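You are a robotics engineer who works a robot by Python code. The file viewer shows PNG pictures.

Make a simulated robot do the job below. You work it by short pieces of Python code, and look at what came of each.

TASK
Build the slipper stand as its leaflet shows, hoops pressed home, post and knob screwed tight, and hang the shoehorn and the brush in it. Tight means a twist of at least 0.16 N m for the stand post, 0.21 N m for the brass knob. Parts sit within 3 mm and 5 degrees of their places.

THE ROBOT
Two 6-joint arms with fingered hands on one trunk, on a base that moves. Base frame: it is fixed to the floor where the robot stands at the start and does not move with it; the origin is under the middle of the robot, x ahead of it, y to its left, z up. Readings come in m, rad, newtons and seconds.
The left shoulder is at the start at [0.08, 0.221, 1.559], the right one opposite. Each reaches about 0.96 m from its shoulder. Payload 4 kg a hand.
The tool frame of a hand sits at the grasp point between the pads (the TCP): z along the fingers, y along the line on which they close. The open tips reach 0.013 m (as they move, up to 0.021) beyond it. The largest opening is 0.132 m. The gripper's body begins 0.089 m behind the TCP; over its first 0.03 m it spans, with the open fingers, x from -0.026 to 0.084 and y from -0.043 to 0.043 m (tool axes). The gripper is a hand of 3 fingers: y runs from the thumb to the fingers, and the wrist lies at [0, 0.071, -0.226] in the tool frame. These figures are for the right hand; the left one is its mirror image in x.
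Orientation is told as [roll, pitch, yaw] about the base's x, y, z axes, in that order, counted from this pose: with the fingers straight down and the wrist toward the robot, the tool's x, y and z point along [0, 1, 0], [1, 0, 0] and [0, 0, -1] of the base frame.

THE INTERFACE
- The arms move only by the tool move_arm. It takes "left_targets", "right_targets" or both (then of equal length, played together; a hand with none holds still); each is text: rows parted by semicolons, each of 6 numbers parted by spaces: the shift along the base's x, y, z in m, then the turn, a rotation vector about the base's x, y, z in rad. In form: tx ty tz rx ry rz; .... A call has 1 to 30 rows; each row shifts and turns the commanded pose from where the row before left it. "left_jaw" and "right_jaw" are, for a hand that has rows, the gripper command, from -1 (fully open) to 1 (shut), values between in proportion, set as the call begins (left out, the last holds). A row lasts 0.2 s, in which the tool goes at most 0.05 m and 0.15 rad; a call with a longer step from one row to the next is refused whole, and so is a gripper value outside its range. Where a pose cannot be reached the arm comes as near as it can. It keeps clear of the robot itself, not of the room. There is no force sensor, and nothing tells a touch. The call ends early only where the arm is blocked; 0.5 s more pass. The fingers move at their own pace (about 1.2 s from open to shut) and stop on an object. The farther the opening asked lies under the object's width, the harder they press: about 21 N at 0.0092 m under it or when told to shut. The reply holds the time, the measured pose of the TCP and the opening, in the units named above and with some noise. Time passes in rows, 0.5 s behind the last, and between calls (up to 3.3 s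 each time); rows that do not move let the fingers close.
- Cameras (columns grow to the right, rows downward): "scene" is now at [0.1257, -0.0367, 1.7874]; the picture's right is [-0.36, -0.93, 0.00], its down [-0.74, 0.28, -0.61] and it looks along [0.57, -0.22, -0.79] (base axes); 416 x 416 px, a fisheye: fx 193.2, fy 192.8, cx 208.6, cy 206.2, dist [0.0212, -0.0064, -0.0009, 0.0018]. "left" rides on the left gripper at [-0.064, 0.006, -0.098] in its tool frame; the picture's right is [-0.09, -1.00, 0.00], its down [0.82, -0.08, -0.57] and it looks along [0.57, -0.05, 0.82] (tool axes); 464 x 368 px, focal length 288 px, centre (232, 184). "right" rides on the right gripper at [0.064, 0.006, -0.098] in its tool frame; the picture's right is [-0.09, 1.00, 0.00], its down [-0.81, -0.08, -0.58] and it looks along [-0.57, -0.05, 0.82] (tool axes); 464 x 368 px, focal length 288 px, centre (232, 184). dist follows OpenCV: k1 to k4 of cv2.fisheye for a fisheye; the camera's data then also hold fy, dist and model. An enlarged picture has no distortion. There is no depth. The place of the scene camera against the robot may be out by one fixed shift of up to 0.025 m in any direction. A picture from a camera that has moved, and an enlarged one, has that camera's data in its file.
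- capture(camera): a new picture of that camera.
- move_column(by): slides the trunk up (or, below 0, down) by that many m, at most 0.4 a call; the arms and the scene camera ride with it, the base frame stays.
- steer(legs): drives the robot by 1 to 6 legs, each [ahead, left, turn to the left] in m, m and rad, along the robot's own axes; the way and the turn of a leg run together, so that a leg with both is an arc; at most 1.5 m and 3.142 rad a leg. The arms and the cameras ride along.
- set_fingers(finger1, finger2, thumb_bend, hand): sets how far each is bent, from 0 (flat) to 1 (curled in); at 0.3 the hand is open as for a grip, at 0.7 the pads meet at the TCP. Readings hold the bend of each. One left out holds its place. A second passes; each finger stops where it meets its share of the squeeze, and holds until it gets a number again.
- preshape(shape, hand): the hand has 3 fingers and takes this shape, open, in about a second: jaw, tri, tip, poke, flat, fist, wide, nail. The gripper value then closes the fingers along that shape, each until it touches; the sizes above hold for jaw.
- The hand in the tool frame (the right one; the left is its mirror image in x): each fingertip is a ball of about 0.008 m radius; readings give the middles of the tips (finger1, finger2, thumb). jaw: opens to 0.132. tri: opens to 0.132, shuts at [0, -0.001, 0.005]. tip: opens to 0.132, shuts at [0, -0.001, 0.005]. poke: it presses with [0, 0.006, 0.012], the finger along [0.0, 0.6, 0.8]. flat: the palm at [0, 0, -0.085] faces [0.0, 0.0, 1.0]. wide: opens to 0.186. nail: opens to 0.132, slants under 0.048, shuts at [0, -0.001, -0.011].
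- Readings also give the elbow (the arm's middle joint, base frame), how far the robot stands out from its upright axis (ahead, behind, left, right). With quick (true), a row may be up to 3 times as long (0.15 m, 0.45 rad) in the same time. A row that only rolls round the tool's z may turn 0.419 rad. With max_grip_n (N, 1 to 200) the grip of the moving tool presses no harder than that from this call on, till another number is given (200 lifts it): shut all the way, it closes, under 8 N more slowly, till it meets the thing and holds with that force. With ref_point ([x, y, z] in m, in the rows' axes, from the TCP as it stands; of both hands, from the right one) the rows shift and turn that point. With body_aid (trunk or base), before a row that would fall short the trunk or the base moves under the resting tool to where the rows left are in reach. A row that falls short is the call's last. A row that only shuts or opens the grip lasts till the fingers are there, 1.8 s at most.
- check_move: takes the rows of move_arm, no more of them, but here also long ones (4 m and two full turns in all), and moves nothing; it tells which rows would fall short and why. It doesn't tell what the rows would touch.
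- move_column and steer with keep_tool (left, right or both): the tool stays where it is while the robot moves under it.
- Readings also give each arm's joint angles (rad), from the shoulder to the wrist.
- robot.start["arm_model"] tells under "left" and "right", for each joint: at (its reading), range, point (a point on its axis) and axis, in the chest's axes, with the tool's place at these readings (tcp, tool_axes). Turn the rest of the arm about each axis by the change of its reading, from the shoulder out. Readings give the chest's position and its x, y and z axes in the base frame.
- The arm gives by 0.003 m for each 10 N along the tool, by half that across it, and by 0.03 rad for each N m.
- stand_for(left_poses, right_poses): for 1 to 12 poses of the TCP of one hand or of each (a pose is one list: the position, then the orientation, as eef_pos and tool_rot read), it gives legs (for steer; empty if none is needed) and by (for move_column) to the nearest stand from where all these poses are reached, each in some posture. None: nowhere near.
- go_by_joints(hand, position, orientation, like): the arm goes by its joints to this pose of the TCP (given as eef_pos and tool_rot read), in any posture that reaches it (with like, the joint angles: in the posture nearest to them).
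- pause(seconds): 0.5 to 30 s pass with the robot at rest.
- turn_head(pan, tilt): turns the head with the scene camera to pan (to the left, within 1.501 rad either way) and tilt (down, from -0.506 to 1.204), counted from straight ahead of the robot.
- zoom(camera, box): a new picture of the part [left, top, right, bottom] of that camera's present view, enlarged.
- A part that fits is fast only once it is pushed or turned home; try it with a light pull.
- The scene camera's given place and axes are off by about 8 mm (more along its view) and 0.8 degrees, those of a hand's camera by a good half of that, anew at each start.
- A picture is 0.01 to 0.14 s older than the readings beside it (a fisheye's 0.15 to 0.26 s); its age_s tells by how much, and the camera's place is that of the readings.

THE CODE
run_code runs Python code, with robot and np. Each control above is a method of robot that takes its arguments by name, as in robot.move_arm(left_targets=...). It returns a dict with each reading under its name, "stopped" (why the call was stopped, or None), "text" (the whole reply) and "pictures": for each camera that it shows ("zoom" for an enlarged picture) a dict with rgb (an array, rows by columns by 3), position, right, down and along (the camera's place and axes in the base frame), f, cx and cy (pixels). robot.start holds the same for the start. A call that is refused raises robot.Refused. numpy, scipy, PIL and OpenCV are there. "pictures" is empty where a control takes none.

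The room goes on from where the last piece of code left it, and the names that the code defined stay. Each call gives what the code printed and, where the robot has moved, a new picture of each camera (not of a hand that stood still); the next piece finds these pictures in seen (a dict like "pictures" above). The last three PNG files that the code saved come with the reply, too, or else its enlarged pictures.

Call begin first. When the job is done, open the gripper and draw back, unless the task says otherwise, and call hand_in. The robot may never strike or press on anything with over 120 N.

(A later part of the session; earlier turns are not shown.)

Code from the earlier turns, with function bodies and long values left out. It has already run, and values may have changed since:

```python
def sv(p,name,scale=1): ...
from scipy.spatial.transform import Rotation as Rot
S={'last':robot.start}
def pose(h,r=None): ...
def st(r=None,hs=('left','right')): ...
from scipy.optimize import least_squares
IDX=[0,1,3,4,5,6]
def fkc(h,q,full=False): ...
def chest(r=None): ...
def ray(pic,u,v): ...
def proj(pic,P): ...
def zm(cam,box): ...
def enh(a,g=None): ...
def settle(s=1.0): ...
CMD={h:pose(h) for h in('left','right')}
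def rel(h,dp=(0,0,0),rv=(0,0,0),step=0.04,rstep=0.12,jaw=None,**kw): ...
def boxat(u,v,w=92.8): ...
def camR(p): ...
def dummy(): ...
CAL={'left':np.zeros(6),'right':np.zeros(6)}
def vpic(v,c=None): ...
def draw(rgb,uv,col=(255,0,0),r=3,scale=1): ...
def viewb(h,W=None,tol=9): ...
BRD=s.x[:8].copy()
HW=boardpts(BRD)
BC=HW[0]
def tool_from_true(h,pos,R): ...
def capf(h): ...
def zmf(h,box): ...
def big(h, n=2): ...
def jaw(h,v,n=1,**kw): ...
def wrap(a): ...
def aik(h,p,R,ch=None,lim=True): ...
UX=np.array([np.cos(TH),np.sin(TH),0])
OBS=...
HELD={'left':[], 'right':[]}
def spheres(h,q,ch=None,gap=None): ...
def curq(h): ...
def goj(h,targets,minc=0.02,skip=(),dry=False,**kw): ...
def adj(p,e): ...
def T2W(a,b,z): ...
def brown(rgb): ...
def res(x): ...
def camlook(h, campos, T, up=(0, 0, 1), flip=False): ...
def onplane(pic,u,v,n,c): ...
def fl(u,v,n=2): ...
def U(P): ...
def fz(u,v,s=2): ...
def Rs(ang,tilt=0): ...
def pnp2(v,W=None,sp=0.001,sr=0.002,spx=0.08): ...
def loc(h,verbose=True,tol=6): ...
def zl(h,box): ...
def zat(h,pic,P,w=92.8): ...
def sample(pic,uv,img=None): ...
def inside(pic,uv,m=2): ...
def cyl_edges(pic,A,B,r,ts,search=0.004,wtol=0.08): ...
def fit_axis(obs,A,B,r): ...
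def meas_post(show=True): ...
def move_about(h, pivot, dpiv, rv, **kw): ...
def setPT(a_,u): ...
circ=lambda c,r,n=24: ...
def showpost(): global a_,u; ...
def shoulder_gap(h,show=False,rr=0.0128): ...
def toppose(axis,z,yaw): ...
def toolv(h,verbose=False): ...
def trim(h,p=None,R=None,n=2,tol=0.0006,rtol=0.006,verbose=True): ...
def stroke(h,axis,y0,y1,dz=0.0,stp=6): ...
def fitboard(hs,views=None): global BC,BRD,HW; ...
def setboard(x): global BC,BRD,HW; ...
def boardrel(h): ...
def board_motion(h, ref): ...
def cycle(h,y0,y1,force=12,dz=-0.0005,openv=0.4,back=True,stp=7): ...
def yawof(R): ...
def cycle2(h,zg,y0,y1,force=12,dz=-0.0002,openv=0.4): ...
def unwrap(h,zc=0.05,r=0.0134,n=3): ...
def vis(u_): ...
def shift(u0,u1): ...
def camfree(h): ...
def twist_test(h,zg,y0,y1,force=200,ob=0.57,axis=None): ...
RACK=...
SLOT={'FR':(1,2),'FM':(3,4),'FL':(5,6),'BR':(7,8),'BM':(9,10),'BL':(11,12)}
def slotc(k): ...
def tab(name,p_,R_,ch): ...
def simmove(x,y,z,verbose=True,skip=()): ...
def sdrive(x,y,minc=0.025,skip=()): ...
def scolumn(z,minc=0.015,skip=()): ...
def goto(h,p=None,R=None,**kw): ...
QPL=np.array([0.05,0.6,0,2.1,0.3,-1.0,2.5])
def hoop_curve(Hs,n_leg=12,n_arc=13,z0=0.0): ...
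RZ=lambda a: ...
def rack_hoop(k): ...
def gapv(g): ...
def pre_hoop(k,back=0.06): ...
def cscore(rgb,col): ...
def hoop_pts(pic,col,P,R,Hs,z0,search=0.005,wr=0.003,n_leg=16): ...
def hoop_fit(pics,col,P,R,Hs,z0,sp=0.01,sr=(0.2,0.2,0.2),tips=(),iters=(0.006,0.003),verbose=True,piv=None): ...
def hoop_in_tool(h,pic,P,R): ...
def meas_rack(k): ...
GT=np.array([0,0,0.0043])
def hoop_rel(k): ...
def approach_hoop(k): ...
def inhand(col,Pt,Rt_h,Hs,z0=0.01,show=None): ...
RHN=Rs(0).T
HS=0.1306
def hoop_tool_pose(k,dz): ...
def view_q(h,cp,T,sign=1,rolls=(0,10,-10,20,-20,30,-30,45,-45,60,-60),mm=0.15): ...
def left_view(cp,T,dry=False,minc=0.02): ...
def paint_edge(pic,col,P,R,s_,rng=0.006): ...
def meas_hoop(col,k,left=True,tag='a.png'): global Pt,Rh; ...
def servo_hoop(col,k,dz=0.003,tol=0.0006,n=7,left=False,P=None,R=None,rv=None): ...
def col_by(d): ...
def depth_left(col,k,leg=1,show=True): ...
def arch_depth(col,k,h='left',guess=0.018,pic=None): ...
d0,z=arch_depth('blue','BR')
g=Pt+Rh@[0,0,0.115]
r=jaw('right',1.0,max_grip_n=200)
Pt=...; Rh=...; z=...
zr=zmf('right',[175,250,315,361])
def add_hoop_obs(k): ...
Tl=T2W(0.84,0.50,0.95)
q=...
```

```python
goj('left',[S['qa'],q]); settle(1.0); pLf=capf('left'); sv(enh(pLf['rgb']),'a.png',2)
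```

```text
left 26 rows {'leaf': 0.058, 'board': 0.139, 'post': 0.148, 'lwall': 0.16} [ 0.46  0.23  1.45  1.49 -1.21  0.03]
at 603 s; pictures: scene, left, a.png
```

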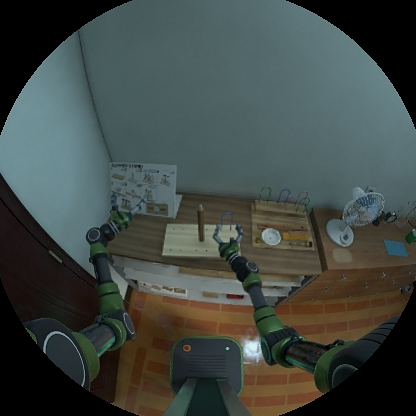

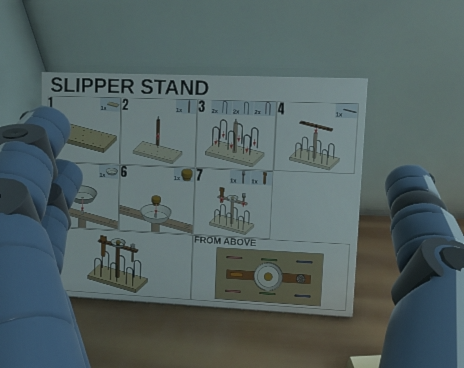

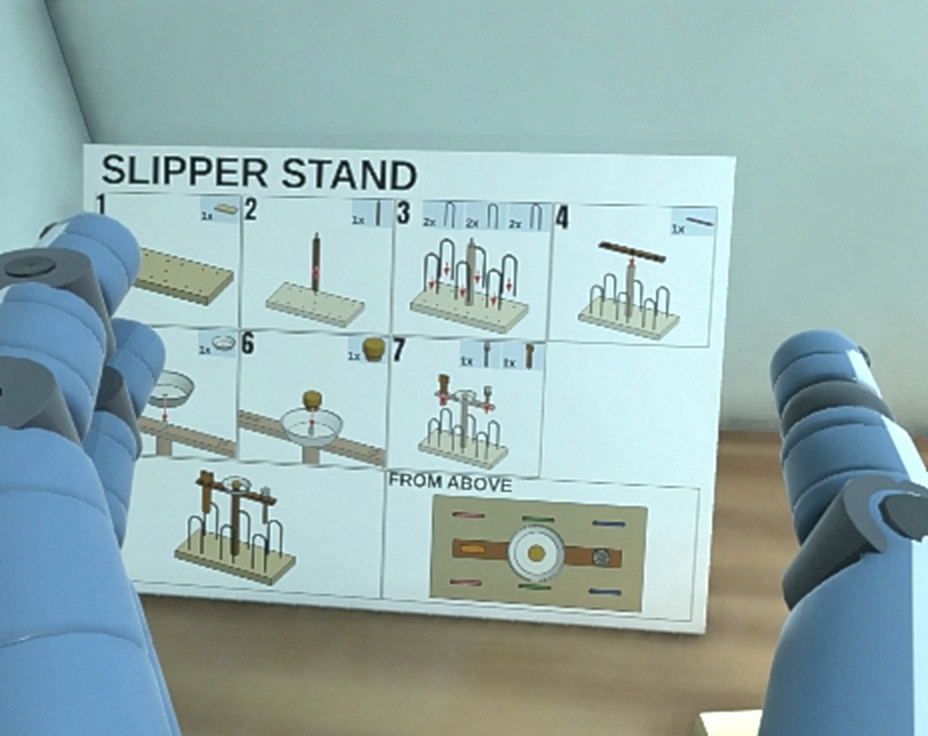

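```python
z4=zm('left',[277,113,354,174]); sv(enh(z4['rgb']),'a.png',3)
```

```text
at 603 s; pictures: a.png
```

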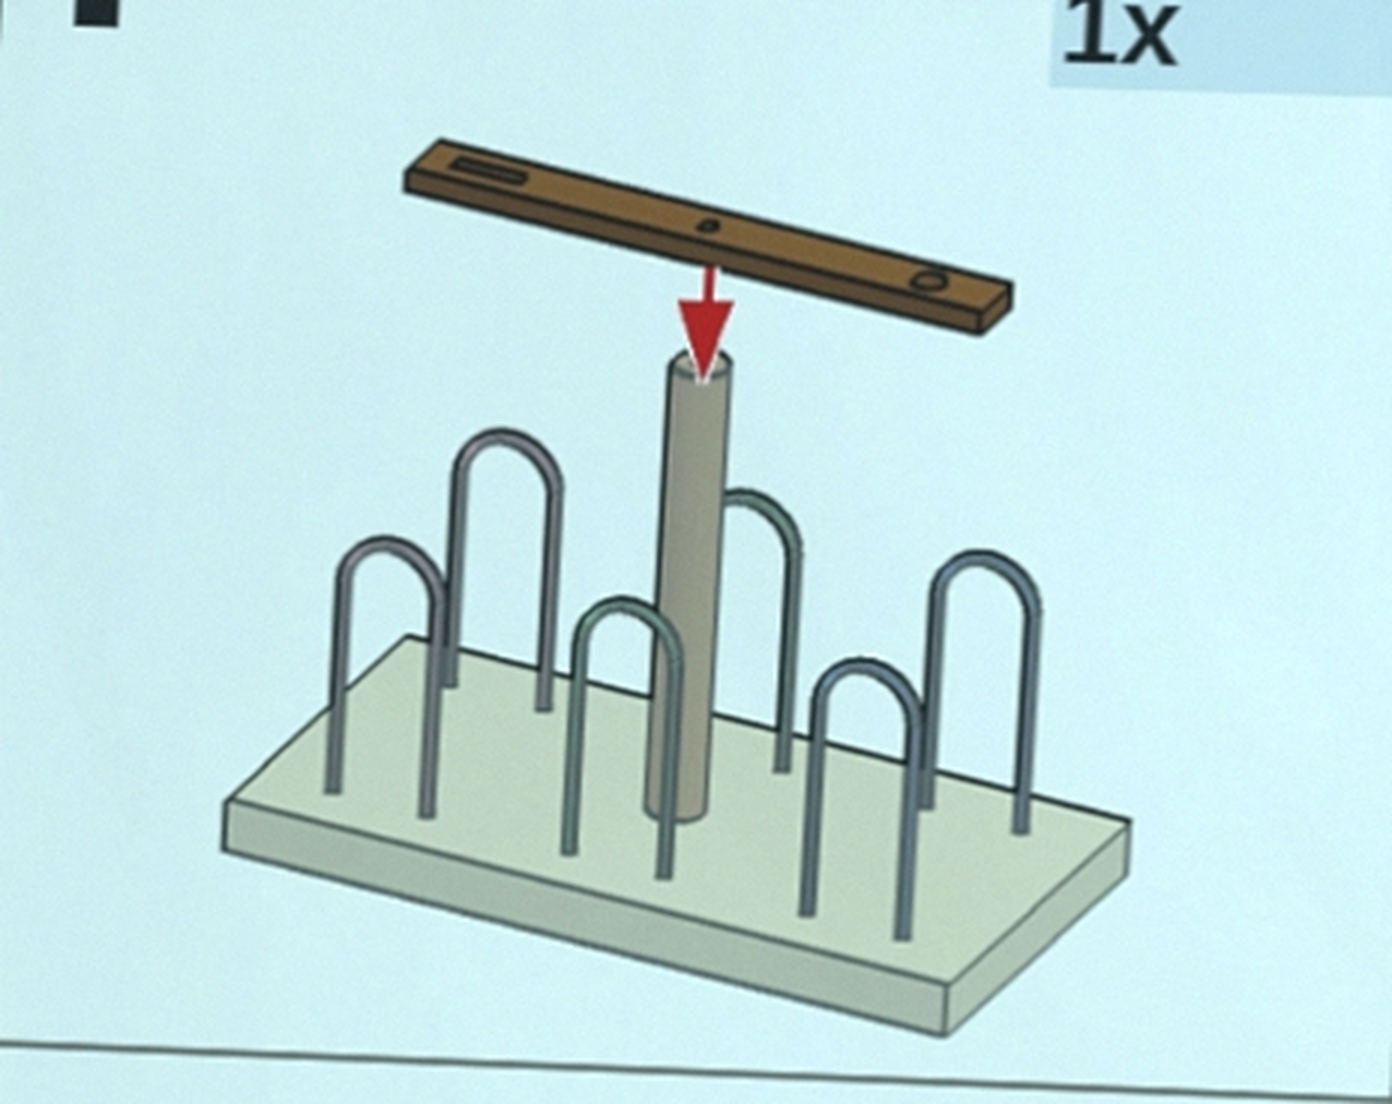

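```python
def rack_obs():
    for k in list(OBS):
        if k.startswith('rk'): del OBS[k]
    OBS['rack']=([0.845,-0.44,0.8],[0.93,-0.11,0.843],True)
    for k,(a1,b1) in RACK.items():
        if k not in TAKEN: OBS['rk'+k]=([a1-0.004,b1-0.029,0.84],[a1+0.004,b1+0.029,0.969],True)
TAKEN={'blueF'}; rack_obs()
def pick_hoop(k,by):
    global Pt,Rh
    ok=scolumn(1.52) and sdrive(0.07,by)
    if not ok: return False
    Pg=T2W(RACK[k][0]-0.004,RACK[k][1]-0.002,0.924); Rg=Rs(-6.2); dz=chest()[0][2]-1.38
    jaw('right',gapv(0.074))
    ok=goj('right',[(Pg-UX*0.07+[0,0,dz],Rg)],minc=0.015) and scolumn(1.38)
    if not ok: return False
    goto('right',Pg-UX*0.06,Rg); settle(0.7)
    im=approach_hoop(k)
    r=jaw('right',1.0,max_grip_n=12); print('gap',r['right_finger_gap'])
    Pt,Rh,im0,z,P,R=inhand(k[:-1],GT-RHN@[0,0,0.082],RHN,0.0976)
    col_by(0.045); Pt=Pt+Rh@[0,0,-0.033]
    Pt,Rh,im1,z,P,R=inhand(k[:-1],Pt,Rh,HS,0.02); sv(np.hstack([im,im1]),'a.png',1.2)
    HELD['right']=[(tuple(Pt+Rh@c),0.004) for c in hoop_curve(HS,5,5)]; TAKEN.add(k); rack_obs()
    return True
GT=np.array([0,0,0.0052])
qq=curq('left').copy(); qq[3]=2.1; qq[1]=0.3; qq[0]=0.2
ok=goj('left',[qq,QPL])
print(ok and pick_hoop('greenB',-0.15))
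```

```text
left 32 rows {'leaf': 0.111, 'lwall': 0.168, 'post': 0.184, 'table': 0.252} [ 0.05  0.6   2.1   0.3  -1.    2.5 ]
sim {'r:hoopBR': 0.041, 'r:post': 0.045, 'r:board': 0.069, 'r:table': 0.088}
sim {'r:hoopBR': 0.023, 'r:post': 0.058, 'r:rkpinkF': 0.083, 'r:tray': 0.118}
NOT DRIVEN
False
at 613 s; pictures: scene, right, left
```

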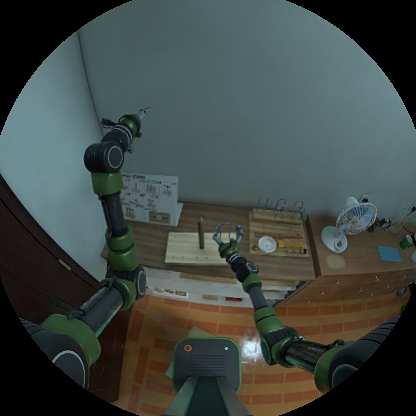

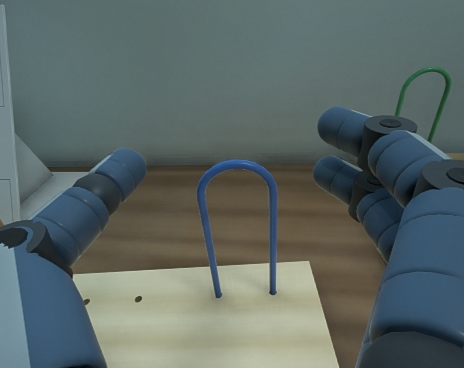

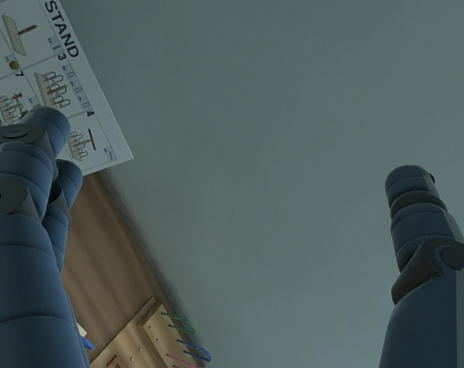

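```python
_sph=spheres
def spheres(h,q,ch=None,gap=None):
    c,Rc=ch or chest(); p,R,pts,_=fkc(h,q,True); sg=1 if h=='right' else -1
    g=(S['last'][h+'_finger_gap'] if gap is None else gap)/2
    E,W=pts[2],pts[4]; L=[(E,0.07)]+[(E+(W-E)*t,0.055) for t in(0.2,0.4,0.6,0.8)]+[(W,0.06)]
    T=[((0,0.035,-0.18),0.045),((0,0.018,-0.12),0.032),((0,-0.018,-0.12),0.032),((sg*0.068,0.006,-0.11),0.022),((-sg*0.04,0,-0.115),0.02)]
    for x,y in((0.012,1),(-0.012,1),(0,-1)): T+=[((x,y*(g+0.008),0.005),0.009),((x,y*(0.028+0.7*g),-0.012),0.010),((x,y*(0.044+0.3*g),-0.04),0.011),((x,y*(0.038+0.15*g),-0.065),0.011)]
    T+=HELD[h]; L+=[(p+R@np.array(a),r) for a,r in T]
    return np.array([c+Rc@a for a,r in L]),np.array([r for a,r in L])
def pick_hoop(k,by,zt=1.57):
    global Pt,Rh
    ok=scolumn(zt) and sdrive(0.07,by)
    if not ok: return False
    Pg=T2W(RACK[k][0]-0.004,RACK[k][1]-0.002,0.924); Rg=Rs(-6.2); dz=chest()[0][2]-1.38
    jaw('right',gapv(0.074))
    ok=goj('right',[(Pg-UX*0.06+[0,0,dz],Rg)],minc=0.015) and scolumn(1.38,minc=0.012)
    if not ok: return False
    goto('right',Pg-UX*0.06,Rg); settle(0.7)
    im=approach_hoop(k)
    r=jaw('right',1.0,max_grip_n=12); print('gap',r['right_finger_gap'])
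    Pt,Rh,im0,z,P,R=inhand(k[:-1],GT-RHN@[0,0,0.082],RHN,0.0976)
    col_by(0.045); Pt=Pt+Rh@[0,0,-0.033]
    Pt,Rh,im1,z,P,R=inhand(k[:-1],Pt,Rh,HS,0.02); sv(np.hstack([im,im1]),'a.png',1.2)
    HELD['right']=[(tuple(Pt+Rh@c),0.004) for c in hoop_curve(HS,5,5)]; TAKEN.add(k); rack_obs()
    return True
print(pick_hoop('greenB',-0.15))
```

```text
sim {'r:post': 0.047, 'r:hoopBR': 0.052, 'r:board': 0.131, 'r:table': 0.161}
sim {'r:post': 0.061, 'r:hoopBR': 0.071, 'r:rkpinkF': 0.106, 'r:rkgreenB': 0.137}
right 4 rows {'rkpinkF': 0.103, 'wall': 0.114, 'rkgreenB': 0.127, 'rkblueB': 0.132} [-0.17  0.23  1.17  1.95 -0.45 -0.42]
sim {'r:tray': 0.027, 'r:rkpinkF': 0.028, 'r:rkgreenB': 0.05, 'r:rkblueB': 0.06}
 hoop n 45 med res 0.04 mm bad 0 wire 5.40 sd [0.3 0.  0.1 0.8 5.2 9. ]
 U [ 0.9115 -0.1626  0.8426] rot [-0.16  0.39 -6.29]
 in tool [-1.3 -0.4 64.3]
 hoop n 39 med res 0.02 mm bad 0 wire 5.40 sd [0.2 0.  0.1 0.7 3.7 8.7]
 U [ 0.9117 -0.1625  0.8418] rot [-0.11  0.1  -6.32]
 in tool [-0.5  1.  21.3]
 hoop n 37 med res 0.02 mm bad 0 wire 5.40 sd [0.2 0.1 0.1 0.8 3.4 8.8]
 U [ 0.9109 -0.1616  0.8421] rot [-0.18 -0.01 -6.2 ]
 in tool [-0.3 -0.5  4.5]
gap 0.0515
 hoop n 45 med res 0.05 mm bad 1 wire 5.33 sd [ 0.2  0.1  0.1  1.   3.8 12.4]
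 grasp pt in tool [0.4 1.5 3.9] rot vs nominal deg [ 0.41  0.19 -0.82]
 hoop n 45 med res 0.06 mm bad 2 wire 5.40 sd [ 0.2  0.1  0.1  0.8  3.5 13.8]
 grasp pt in tool [0.3 1.5 3.6] rot vs nominal deg [ 0.29  0.4  -1.79]
True
at 631 s; pictures: scene, right, left, a.png
```

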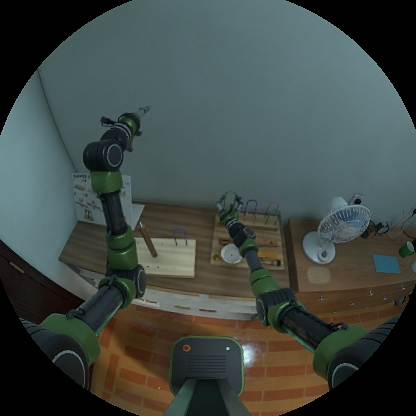

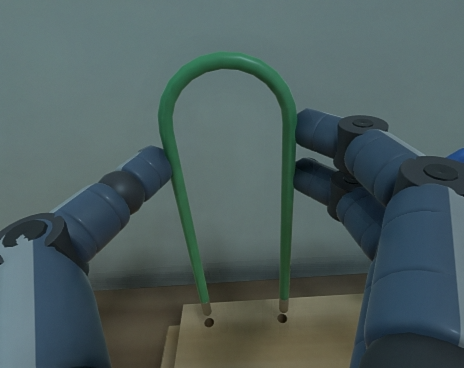

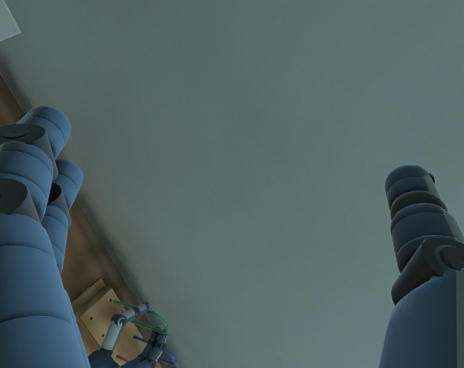

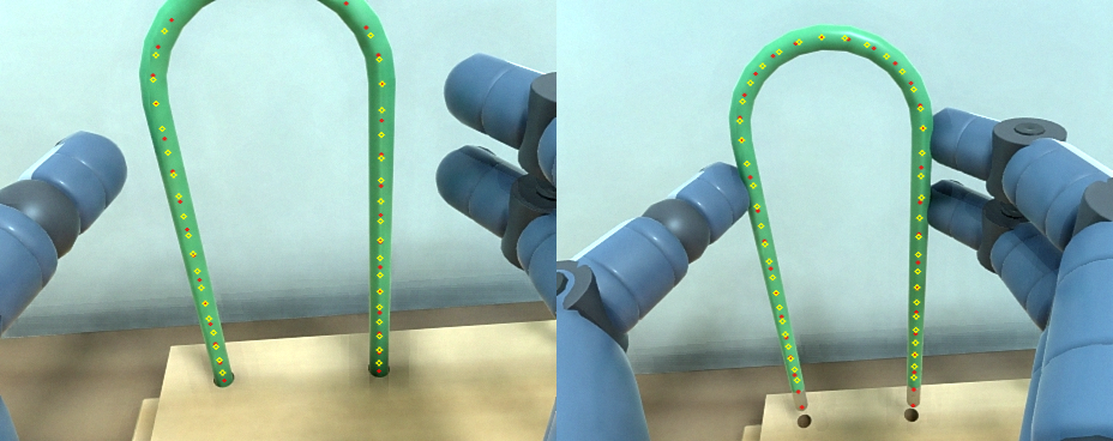

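```python
def inhand2(col,show='a.png'):
    global Pt,Rh
    p=capf('right'); pt,Rt_=tool_from_true('right',p['position'],camR(p)); P,R=pt+Rt_@Pt,Rt_@Rh
    z1=zmf('right',[40,35,420,336]); z2=zat_raw=zmf('right',boxat(*proj(p,P+R@[0,0,0.012]),140))
    P,R,data=hoop_fit([z1,z2],col,P,R,HS,0.02,verbose=False)
    tips=[t for t in(paint_edge(z2,col,P,R,s_) for s_ in(1,-1)) if t is not None]
    P,R,data=hoop_fit([z1,z2],col,P,R,HS,0.02,iters=(0.003,),tips=tips)
    Pt,Rh=Rt_.T@(P-pt),Rt_.T@R
    print(' tips',len(tips),'grasp pt in tool',np.round((Pt+Rh@[0,0,0.115])*1000,1),'rot',np.round(np.degrees(Rot.from_matrix(RHN.T@Rh).as_rotvec()),2))
ok=scolumn(1.582,minc=0.002)
rel('right',[0,0,0.055],step=0.03)
ok=ok and sdrive(-0.04,0.2,minc=0.02)
inhand2('green'); st()
pf,Rf=hoop_tool_pose('BM',0.0); print(pf,[np.round(q[IDX],2) for q in aik('right',pf+[0,0,chest()[0][2]-1.345],Rf)])
dummy()
```

```text
sim {'r:rkpinkF': 0.021, 'r:rack': 0.027, 'r:tray': 0.03, 'r:rkblueB': 0.03}
sim {'r:post': 0.026, 'r:wall': 0.064, 'r:leaf': 0.12, 'r:rkblueB': 0.121}
 hoop n 57 med res 0.04 mm bad 2 wire 5.40 sd [0.2 0.  0.1 0.6 2.3 5.8]
 tips 2 grasp pt in tool [0.2 1.5 3.9] rot [ 0.21  0.41 -0.23]
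left [0.6949, 0.4355, 1.5411] [-0.836, 0.855, 2.321] gap 0.1317 q [0.058, 0.597, 0.0, 2.119, 0.307, -1.011, 2.499]
right [0.774, 0.0886, 1.18] [1.577, 0.003, -1.69] gap 0.0515 q [-0.145, 0.356, 0.0, 1.14, 1.751, -0.447, -0.197]
t 638.3 stopped None base [-0.038, 0.1974, -0.01] chest [-0.0354, 0.1953, 1.5825]
[0.6916 0.1016 0.9457] [array([-0.13,  0.14,  1.44,  1.56, -0.59,  0.01])]
at 638 s; pictures: scene, right, left, none.png
```

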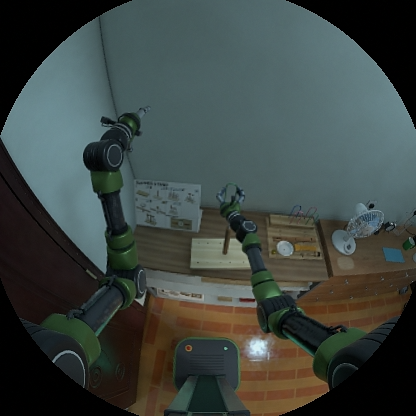

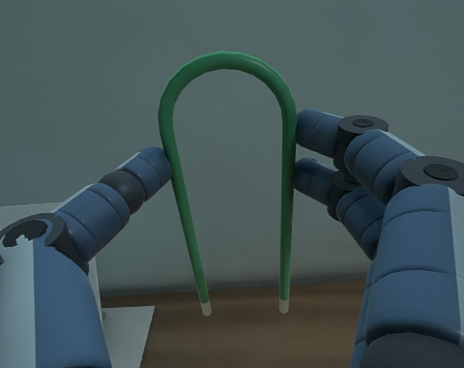

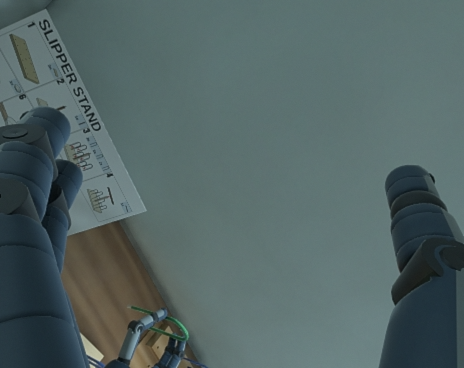

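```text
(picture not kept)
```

```python
ok=goj('right',[(np.array([pf[0]+0.008,pf[1],1.183]),Rf)],minc=0.015)
dz=chest()[0][2]-1.365
left_view(np.array([0.635,0.385,1.06+dz]),slotc('BM')+[-0.04,0.0,0.05+dz]); settle(1.0)
pL=big('left'); sv(enh(pL['rgb'])[::-1,::-1],'a.png'); print(pose('right')[0]); simmove(-0.038,0.1974,1.37)
```

```text
right 4 rows {'post': 0.024, 'hoopBR': 0.114, 'leaf': 0.129, 'wall': 0.226} [-0.12  0.16  1.41  1.57 -0.59 -0.01]
left 16 rows {'arm': 0.11, 'leaf': 0.174, 'post': 0.198, 'lwall': 0.203} [ 0.    0.27  1.76  0.86 -0.93  2.5 ]
[0.6993 0.1027 1.1838]
sim {'r:post': 0.008, 'r:board': 0.025, 'r:hoopBR': 0.048, 'r:table': 0.056}
at 644 s; pictures: scene, right, left, a.png
```

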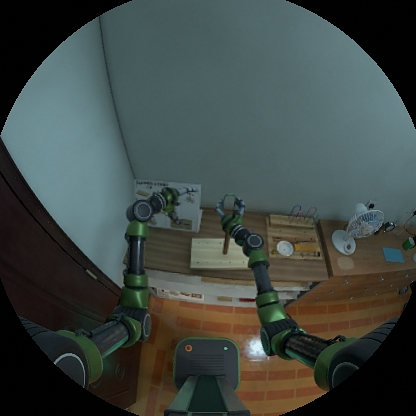

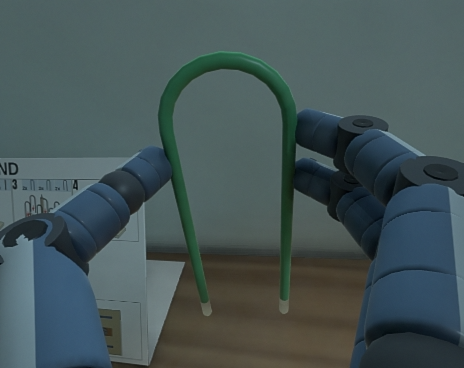

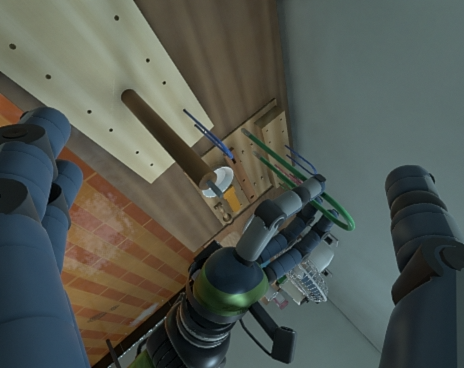

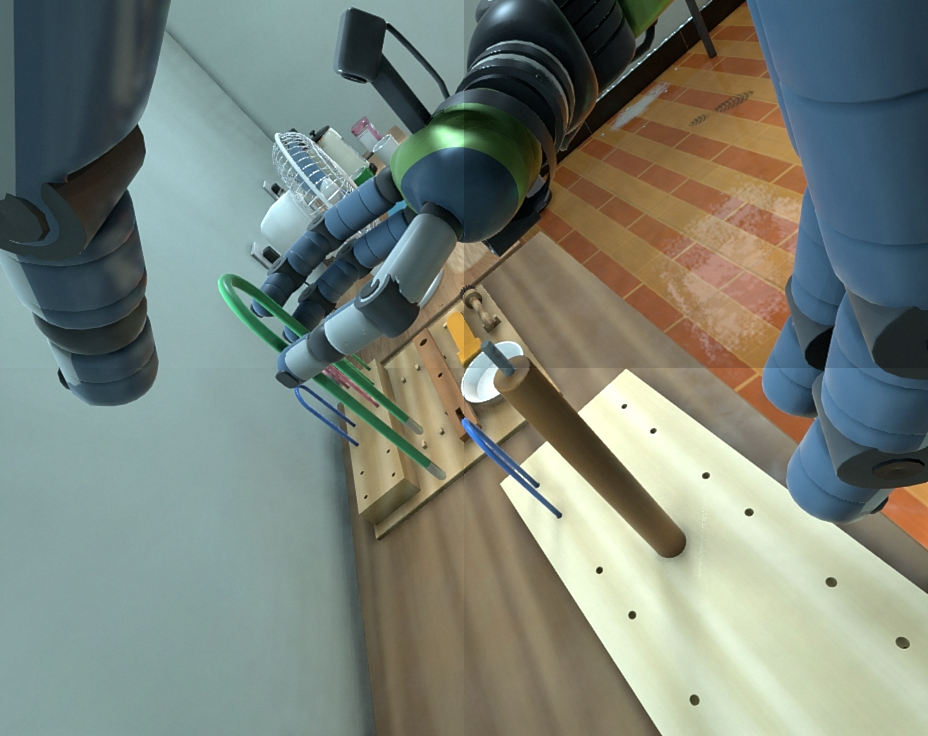

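```python
goto('right',[pf[0]-0.012,pf[1],1.183],Rf); settle(0.5); simmove(-0.038,0.1974,1.37)
col_by(-0.075); pL=capf('left'); pR=capf('right')
sv(np.hstack([enh(pL['rgb'])[::-1,::-1],enh(pR['rgb'])]),'a.png',1.4)
```

```text
sim {'r:post': 0.009, 'r:board': 0.027, 'r:hoopBR': 0.053, 'r:table': 0.058}
at 648 s; pictures: scene, right, left, a.png
```

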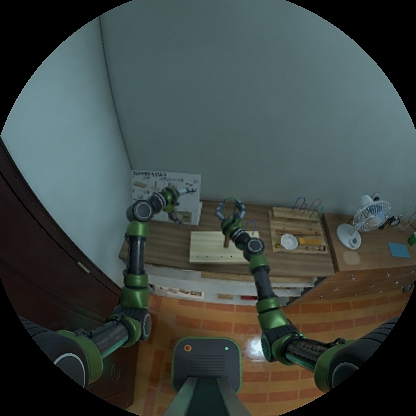

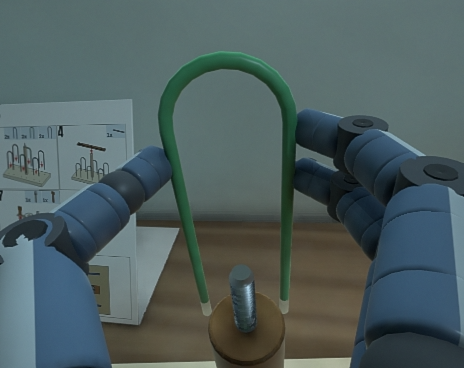

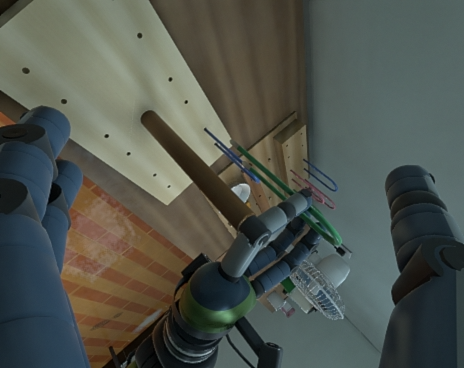

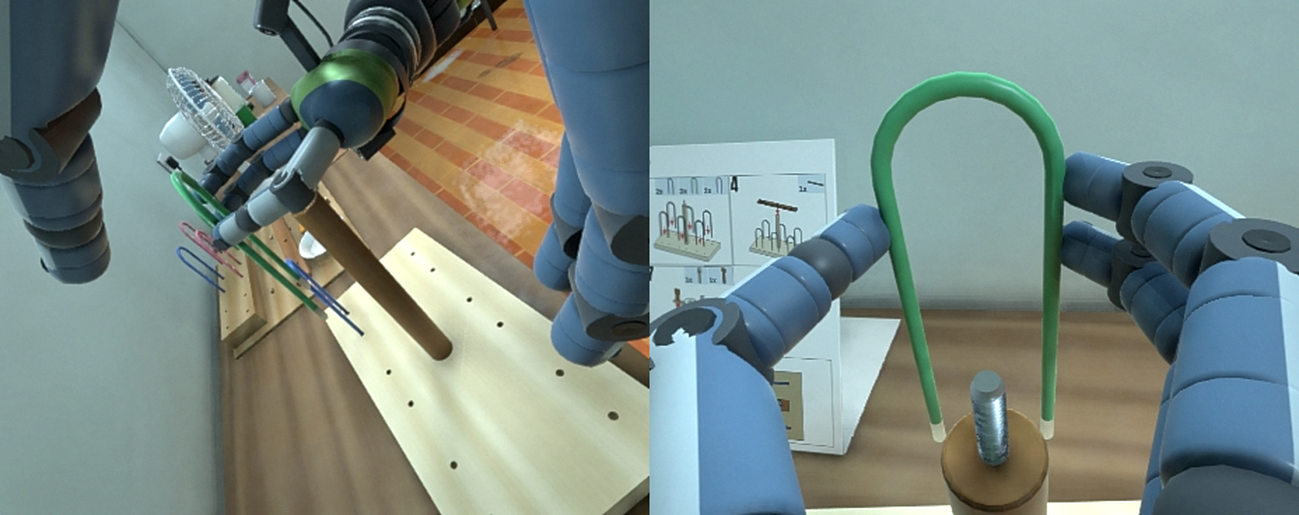

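```python
col_by(-0.06); a1=enh(capf('right')['rgb']); print(pose('right')[0],S['last']['right_fingertips'])
col_by(0.945+0.02-pose('right')[0][2]); print(pose('right')[0],S['last']['right_fingertips'])
pL=loc('left'); pR=capf('right')
sv(np.hstack([a1,enh(pR['rgb']),enh(pL['rgb'])[::-1,::-1]]),'a.png')
```

```text
[0.6806 0.1029 1.0506] [[0.0115, 0.0343, 0.0052], [-0.0122, 0.0333, 0.0048], [-0.0002, -0.0346, 0.003]]
[0.6799 0.1022 0.965 ] [[0.0115, 0.0343, 0.0052], [-0.0122, 0.0333, 0.0048], [-0.0002, -0.0346, 0.003]]
left holes 8 corr [-0.8 -0.1 -0.4  0.1 -0.4  5.7] rms 0.03
at 652 s; pictures: scene, right, left, a.png
```

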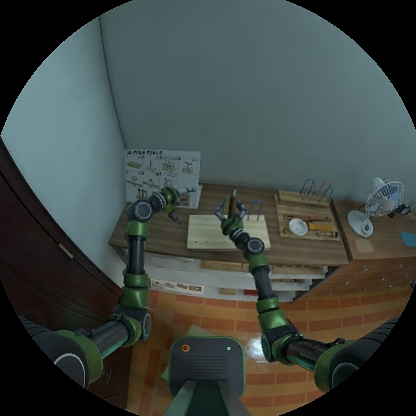

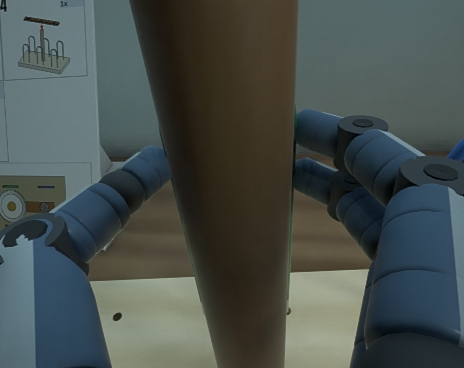

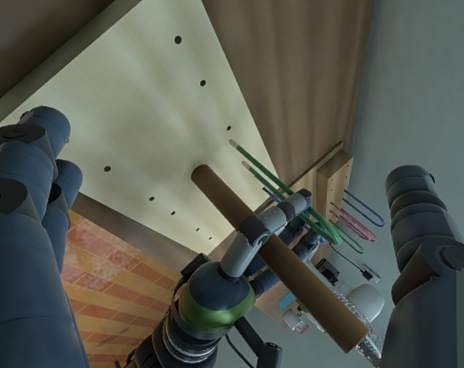

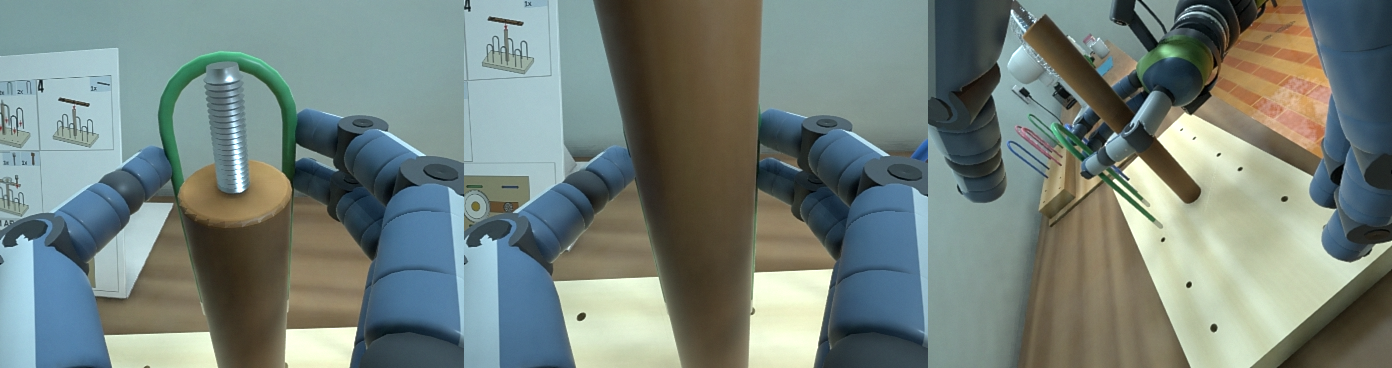

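```python
def right_by_post():
    v=viewb('right'); pic=vpic(v,CAL['right']); pic['rgb']=v['rgb']
    E=cyl_edges(pic,BC,BC+[0,0,0.24],0.0134,np.linspace(0.03,0.20,35),search=0.003)
    J=list(v['obs'])
    def res(x):
        p=adj(pic,x[:6]); out=[]
        for a1,b1,w in E:
            ds=[]
            for uv in(a1,b1):
                o,d=ray(p,*uv); n=np.cross(d,[0,0,1.]); ds.append((BC-o)@n/np.linalg.norm(n))
            out+=[(ds[0]+ds[1])/2/0.0002,(abs(ds[0]-ds[1])/2-x[6])/0.0002]
        for j in J: out+=list((proj(p,HW[j])-(np.array(v['obs'][j][:2])*287.5+[232,184]))/0.15)
        return np.r_[out,x[:3]/0.0012,x[3:6]/np.array([0.002,0.002,0.005]),(x[6]-0.0134)/0.0003]
    s=least_squares(res,np.r_[np.zeros(6),0.0134],x_scale=1e-3,loss='soft_l1')
    print(' by post n',len(E),'holes',J,'corr',np.round(s.x*1000,2),'med',round(float(np.median(np.abs(s.fun[:2*len(E)]))*0.2),2))
    p=adj(pic,s.x[:6]); return tool_from_true('right',p['position'],camR(p))
def meas_BM(col='green',k='BM'):
    pt,Rt_=right_by_post(); P0,R0_=pt+Rt_@Pt,Rt_@Rh; print(' from right',np.round((P0-slotc(k))*1000,2),np.round(np.degrees(Rot.from_matrix(RZ(BRD[3])@R0_.T).as_rotvec()),2))
    pL=loc('left',verbose=False); z2=zat('left',pL,P0+[0,0,0.015],92); z1=zat('left',pL,P0+[0,0,0.07],200)
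    kw=dict(sp=np.array([0.003,0.0004,0.002]),sr=(0.003,0.006,0.015),piv=np.zeros(3)); zlo=max(0.02,BC[2]-P0[2]+0.004)
    P,R,data=hoop_fit([z1,z2],col,P0,R0_,HS,zlo,iters=(0.003,0.002),verbose=False,**kw)
    tips=[t for t in(paint_edge(z2,col,P,R,s_,0.004) for s_ in(1,-1)) if t is not None]
    P,R,data=hoop_fit([z1,z2],col,P0,R0_,HS,zlo,iters=(0.003,0.002),tips=tips,**kw)
    T=np.array([P+R@[0,s_*0.025,0] for s_ in(-1,1)]); E=(T-HW[list(SLOT[k])])*1000; rv=Rot.from_matrix(RZ(BRD[3])@R.T).as_rotvec()
    print(' tips-holes mm',np.round(E,2).tolist(),'rot needed',np.round(np.degrees(rv),2),'tips',len(tips))
    pts=np.array([P+R@[0,s_*0.025,zz] for s_ in(1,-1) for zz in(0,0.015,0.03,0.045)]); hc=np.vstack([circ(HW[j],0.0036,12) for j in SLOT[k]])
    sv(draw(draw(enh(z2['rgb']),proj(z2,pts),r=1.5),proj(z2,hc),(0,255,0),0.5)[::-1,::-1],'a.png',2)
    return P,R,rv
rel('right',[0.011,0,-0.006],step=0.006); settle(0.7)
P,R,rv=meas_BM()
```

```text
by post n 20 holes [11] corr [-0.29  1.05 -0.22  0.44  1.13 10.6  13.76] med 0.04
 from right [ 0.94  3.02 11.49] [-0.02 -0.08 -0.72]
 hoop n 54 med res 0.03 mm bad 7 wire 5.38 sd [0.1 0.3 0.2 2.6 0.7 0.8]
 tips-holes mm [[0.27, 3.07, 11.93], [0.68, 3.07, 12.05]] rot needed [-0.14 -0.09  0.47] tips 2
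at 654 s; pictures: scene, right, a.png
```

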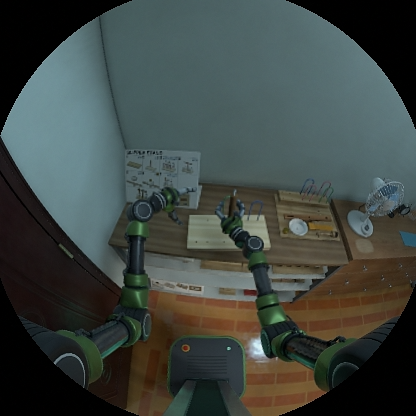

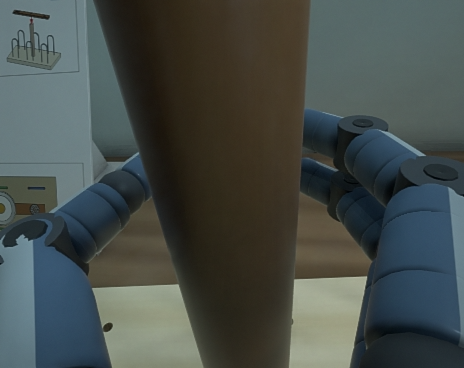

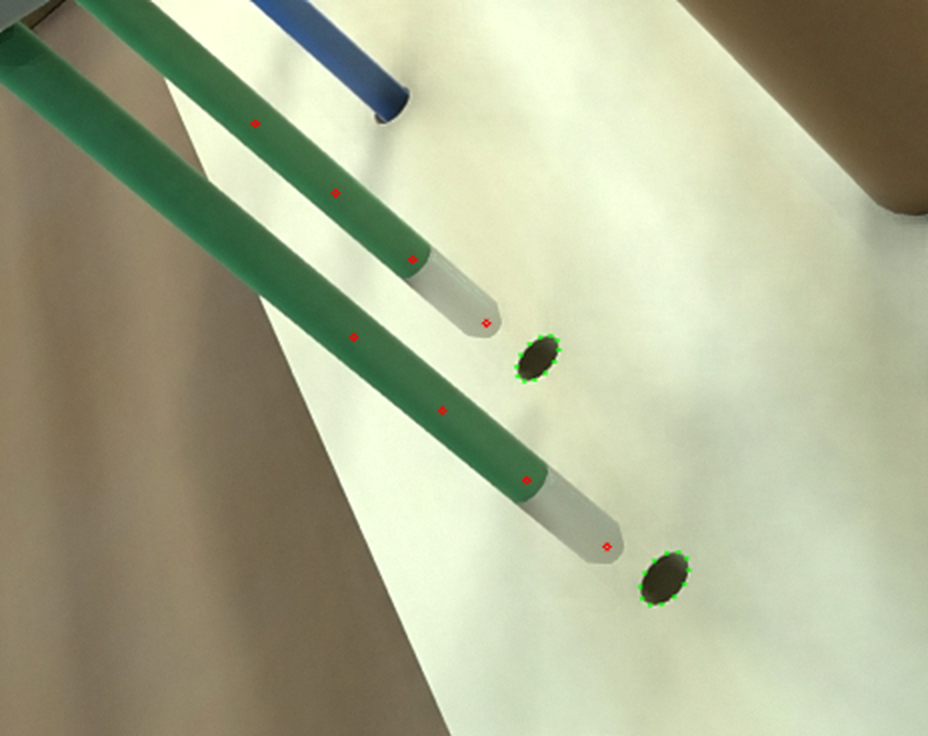

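```python
for i in range(7):
    d=slotc('BM')+[0,0,0.010]-P
    if np.linalg.norm(d[:2])+abs(rv[2])*0.025<0.0007+0.00005*i: print('ok'); break
    move_about('right',P,d,np.array([0,0,rv[2]]) if abs(rv[2])>0.007 else np.zeros(3)); settle(0.7); P,R,rv=meas_BM()
```

```text
by post n 19 holes [9, 11] corr [-0.01  0.22 -1.08  2.52  0.76 10.66 13.74] med 0.05
 from right [-0.12  1.59  9.54] [-0.16 -0.2  -1.21]
 hoop n 52 med res 0.02 mm bad 5 wire 5.22 sd [0.1 0.3 0.2 2.4 0.7 0.8]
 tips-holes mm [[-0.85, 1.4, 11.04], [-0.87, 1.4, 11.12]] rot needed [-0.09 -0.18 -0.02] tips 2
 by post n 19 holes [11] corr [ 0.44  0.59  1.63  3.26  0.36 26.59 12.77] med 0.23
 from right [ 0.25 -0.44  9.82] [-0.19 -0.11 -2.1 ]
 hoop n 55 med res 0.03 mm bad 5 wire 5.25 sd [0.1 0.3 0.3 3.3 0.8 0.8]
 tips-holes mm [[-0.79, -0.33, 10.23], [-0.8, -0.33, 10.25]] rot needed [-0.02 -0.14 -0.01] tips 2
 by post n 19 holes [9, 11] corr [-0.4   0.75  1.31  0.91  0.69 13.79 13.82] med 0.03
 from right [-0.41 -0.56 10.67] [-0.14 -0.29 -1.41]
 hoop n 52 med res 0.02 mm bad 4 wire 5.25 sd [0.1 0.3 0.2 2.2 0.7 0.8]
 tips-holes mm [[0.37, -0.51, 9.82], [0.39, -0.52, 9.94]] rot needed [-0.13 -0.12  0.03] tips 2
ok
at 657 s; pictures: scene, right, a.png
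```

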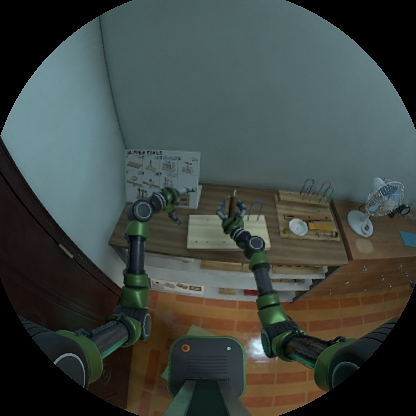

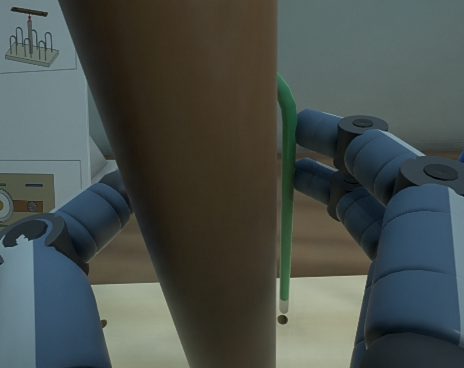

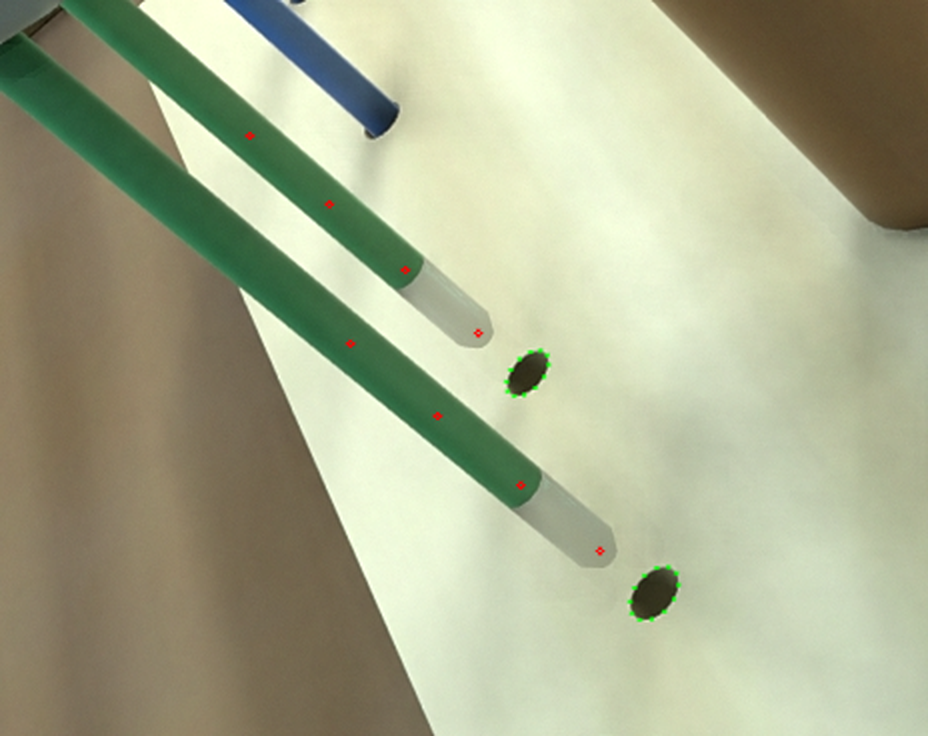

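```python
col_by(-0.015); h1,im=depth_left('green','BM'); print('paint edge',h1,pose('right')[0])
zr=zmf('right',[175,250,315,361]); sv(np.hstack([enh(zr['rgb']),im]),'a.png',1.4)
```

```text
paint edge 9.600000000000001 [0.6919 0.0981 0.9392]
at 659 s; pictures: scene, right, left, a.png
```

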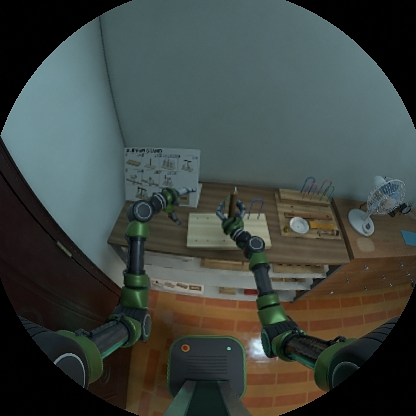

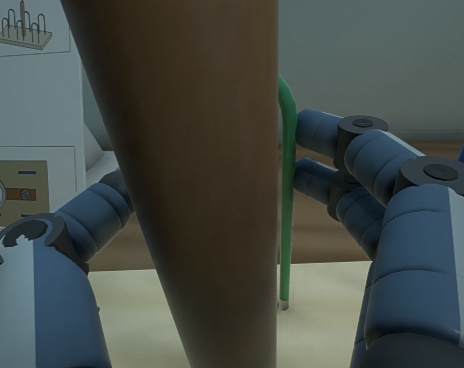

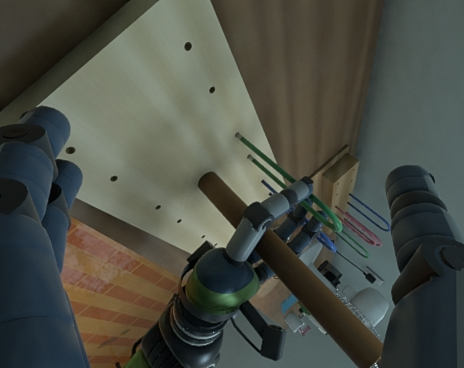

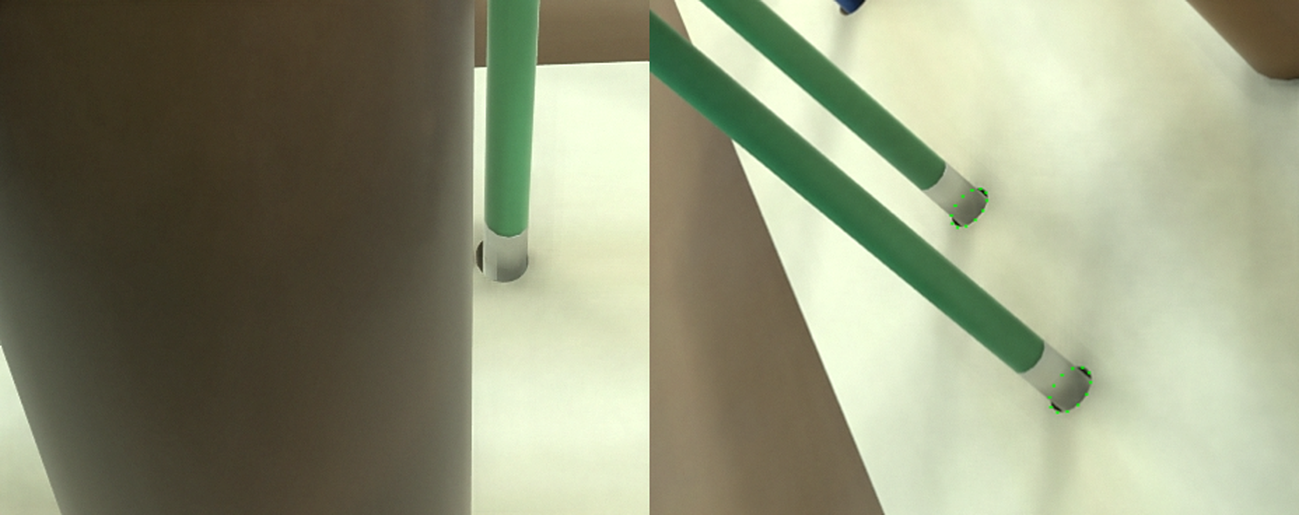

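```python
col_by(-0.006); r=jaw('right',1.0,max_grip_n=200); print(r['right_finger_gap'],depth_left('green','BM')[0])
for i in range(6):
    col_by(-0.0018); d,z=arch_depth('green','BM'); print('depth',d and round(d,2),'paint',round(depth_left('green','BM')[0],2),'tcp z',pose('right')[0][2],'chest',chest()[0][2])
sv(enh(z['rgb'])[::-1,::-1],'a.png')
```

```text
0.0509 4.050000000000001
depth 10.03 paint 2.0 tcp z 0.9327 chest 1.3402
depth 10.11 paint 0.4 tcp z 0.9293 chest 1.3402
depth 10.01 paint -0.45 tcp z 0.9274 chest 1.3365
depth 10.22 paint -0.3 tcp z 0.9274 chest 1.3356
depth 10.32 paint -0.4 tcp z 0.9273 chest 1.3329
depth 10.38 paint -0.35 tcp z 0.9269 chest 1.333
at 667 s; pictures: scene, right, left, a.png
```

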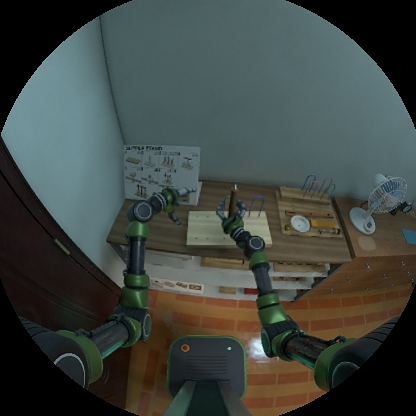

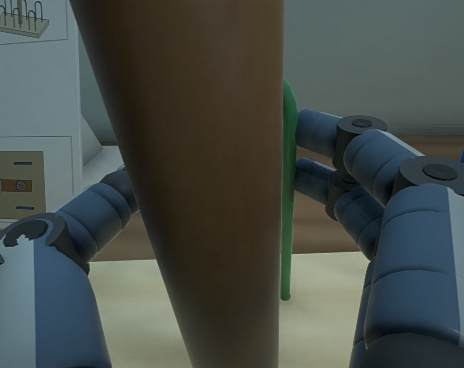

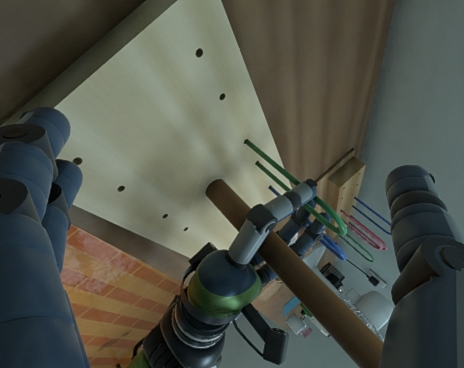

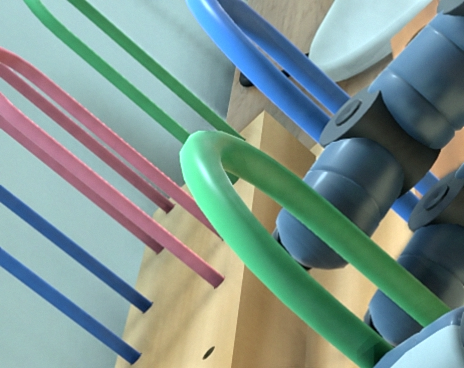

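```python
def check_hoop(col,k,h='right',pic=None,show=True):
    pic=pic or loc(h,verbose=False); P0=slotc(k)+[0,0,-0.017]; c=P0+[0,0,0.088]
    d=(c-pic['position'])@pic['along']; z=zat(h,pic,c,float(np.clip(0.20/d*287.5,120,464)))
    P,R,data=hoop_fit([z],col,P0,RZ(BRD[3]),HS,0.022,sp=np.array([0.0005,0.0005,0.01]),sr=(0.05,0.05,0.01),piv=np.array([0,0,0.017]),iters=(0.004,0.002),verbose=False)
    print(k,col,'n',len(data),'depth %.2f'%((BC[2]-P[2])*1000),'tilt',np.round(np.degrees(Rot.from_matrix(RZ(BRD[3]).T@R).as_rotvec()),2),'off',np.round((P+R@[0,0,0.017]-slotc(k))[:2]*1000,2))
    return draw(draw(enh(z['rgb']),proj(z,P+hoop_curve(HS,z0=0.017)@R.T),r=1),[d_[5] for d_ in data],(255,255,0),2)
col_by(0.004); jaw('right',gapv(0.078)); HELD['right']=[]; add_hoop_obs('BM')
rel('right',-CMD['right'][1][:,2]*0.085+[0,0,0.015],step=0.02); settle(0.7)
im=check_hoop('green','BM','left'); im2=check_hoop('blue','BR','left'); sv(np.hstack([im,im2])[::-1,::-1],'a.png',1.3)
```

```text
BM green n 42 depth 16.66 tilt [-0.71 -0.06 -1.11] off [-0.08  0.03]
BR blue n 40 depth 16.34 tilt [-1.1  -0.03  0.69] off [-0.17 -0.03]
at 672 s; pictures: scene, right, left, a.png
```

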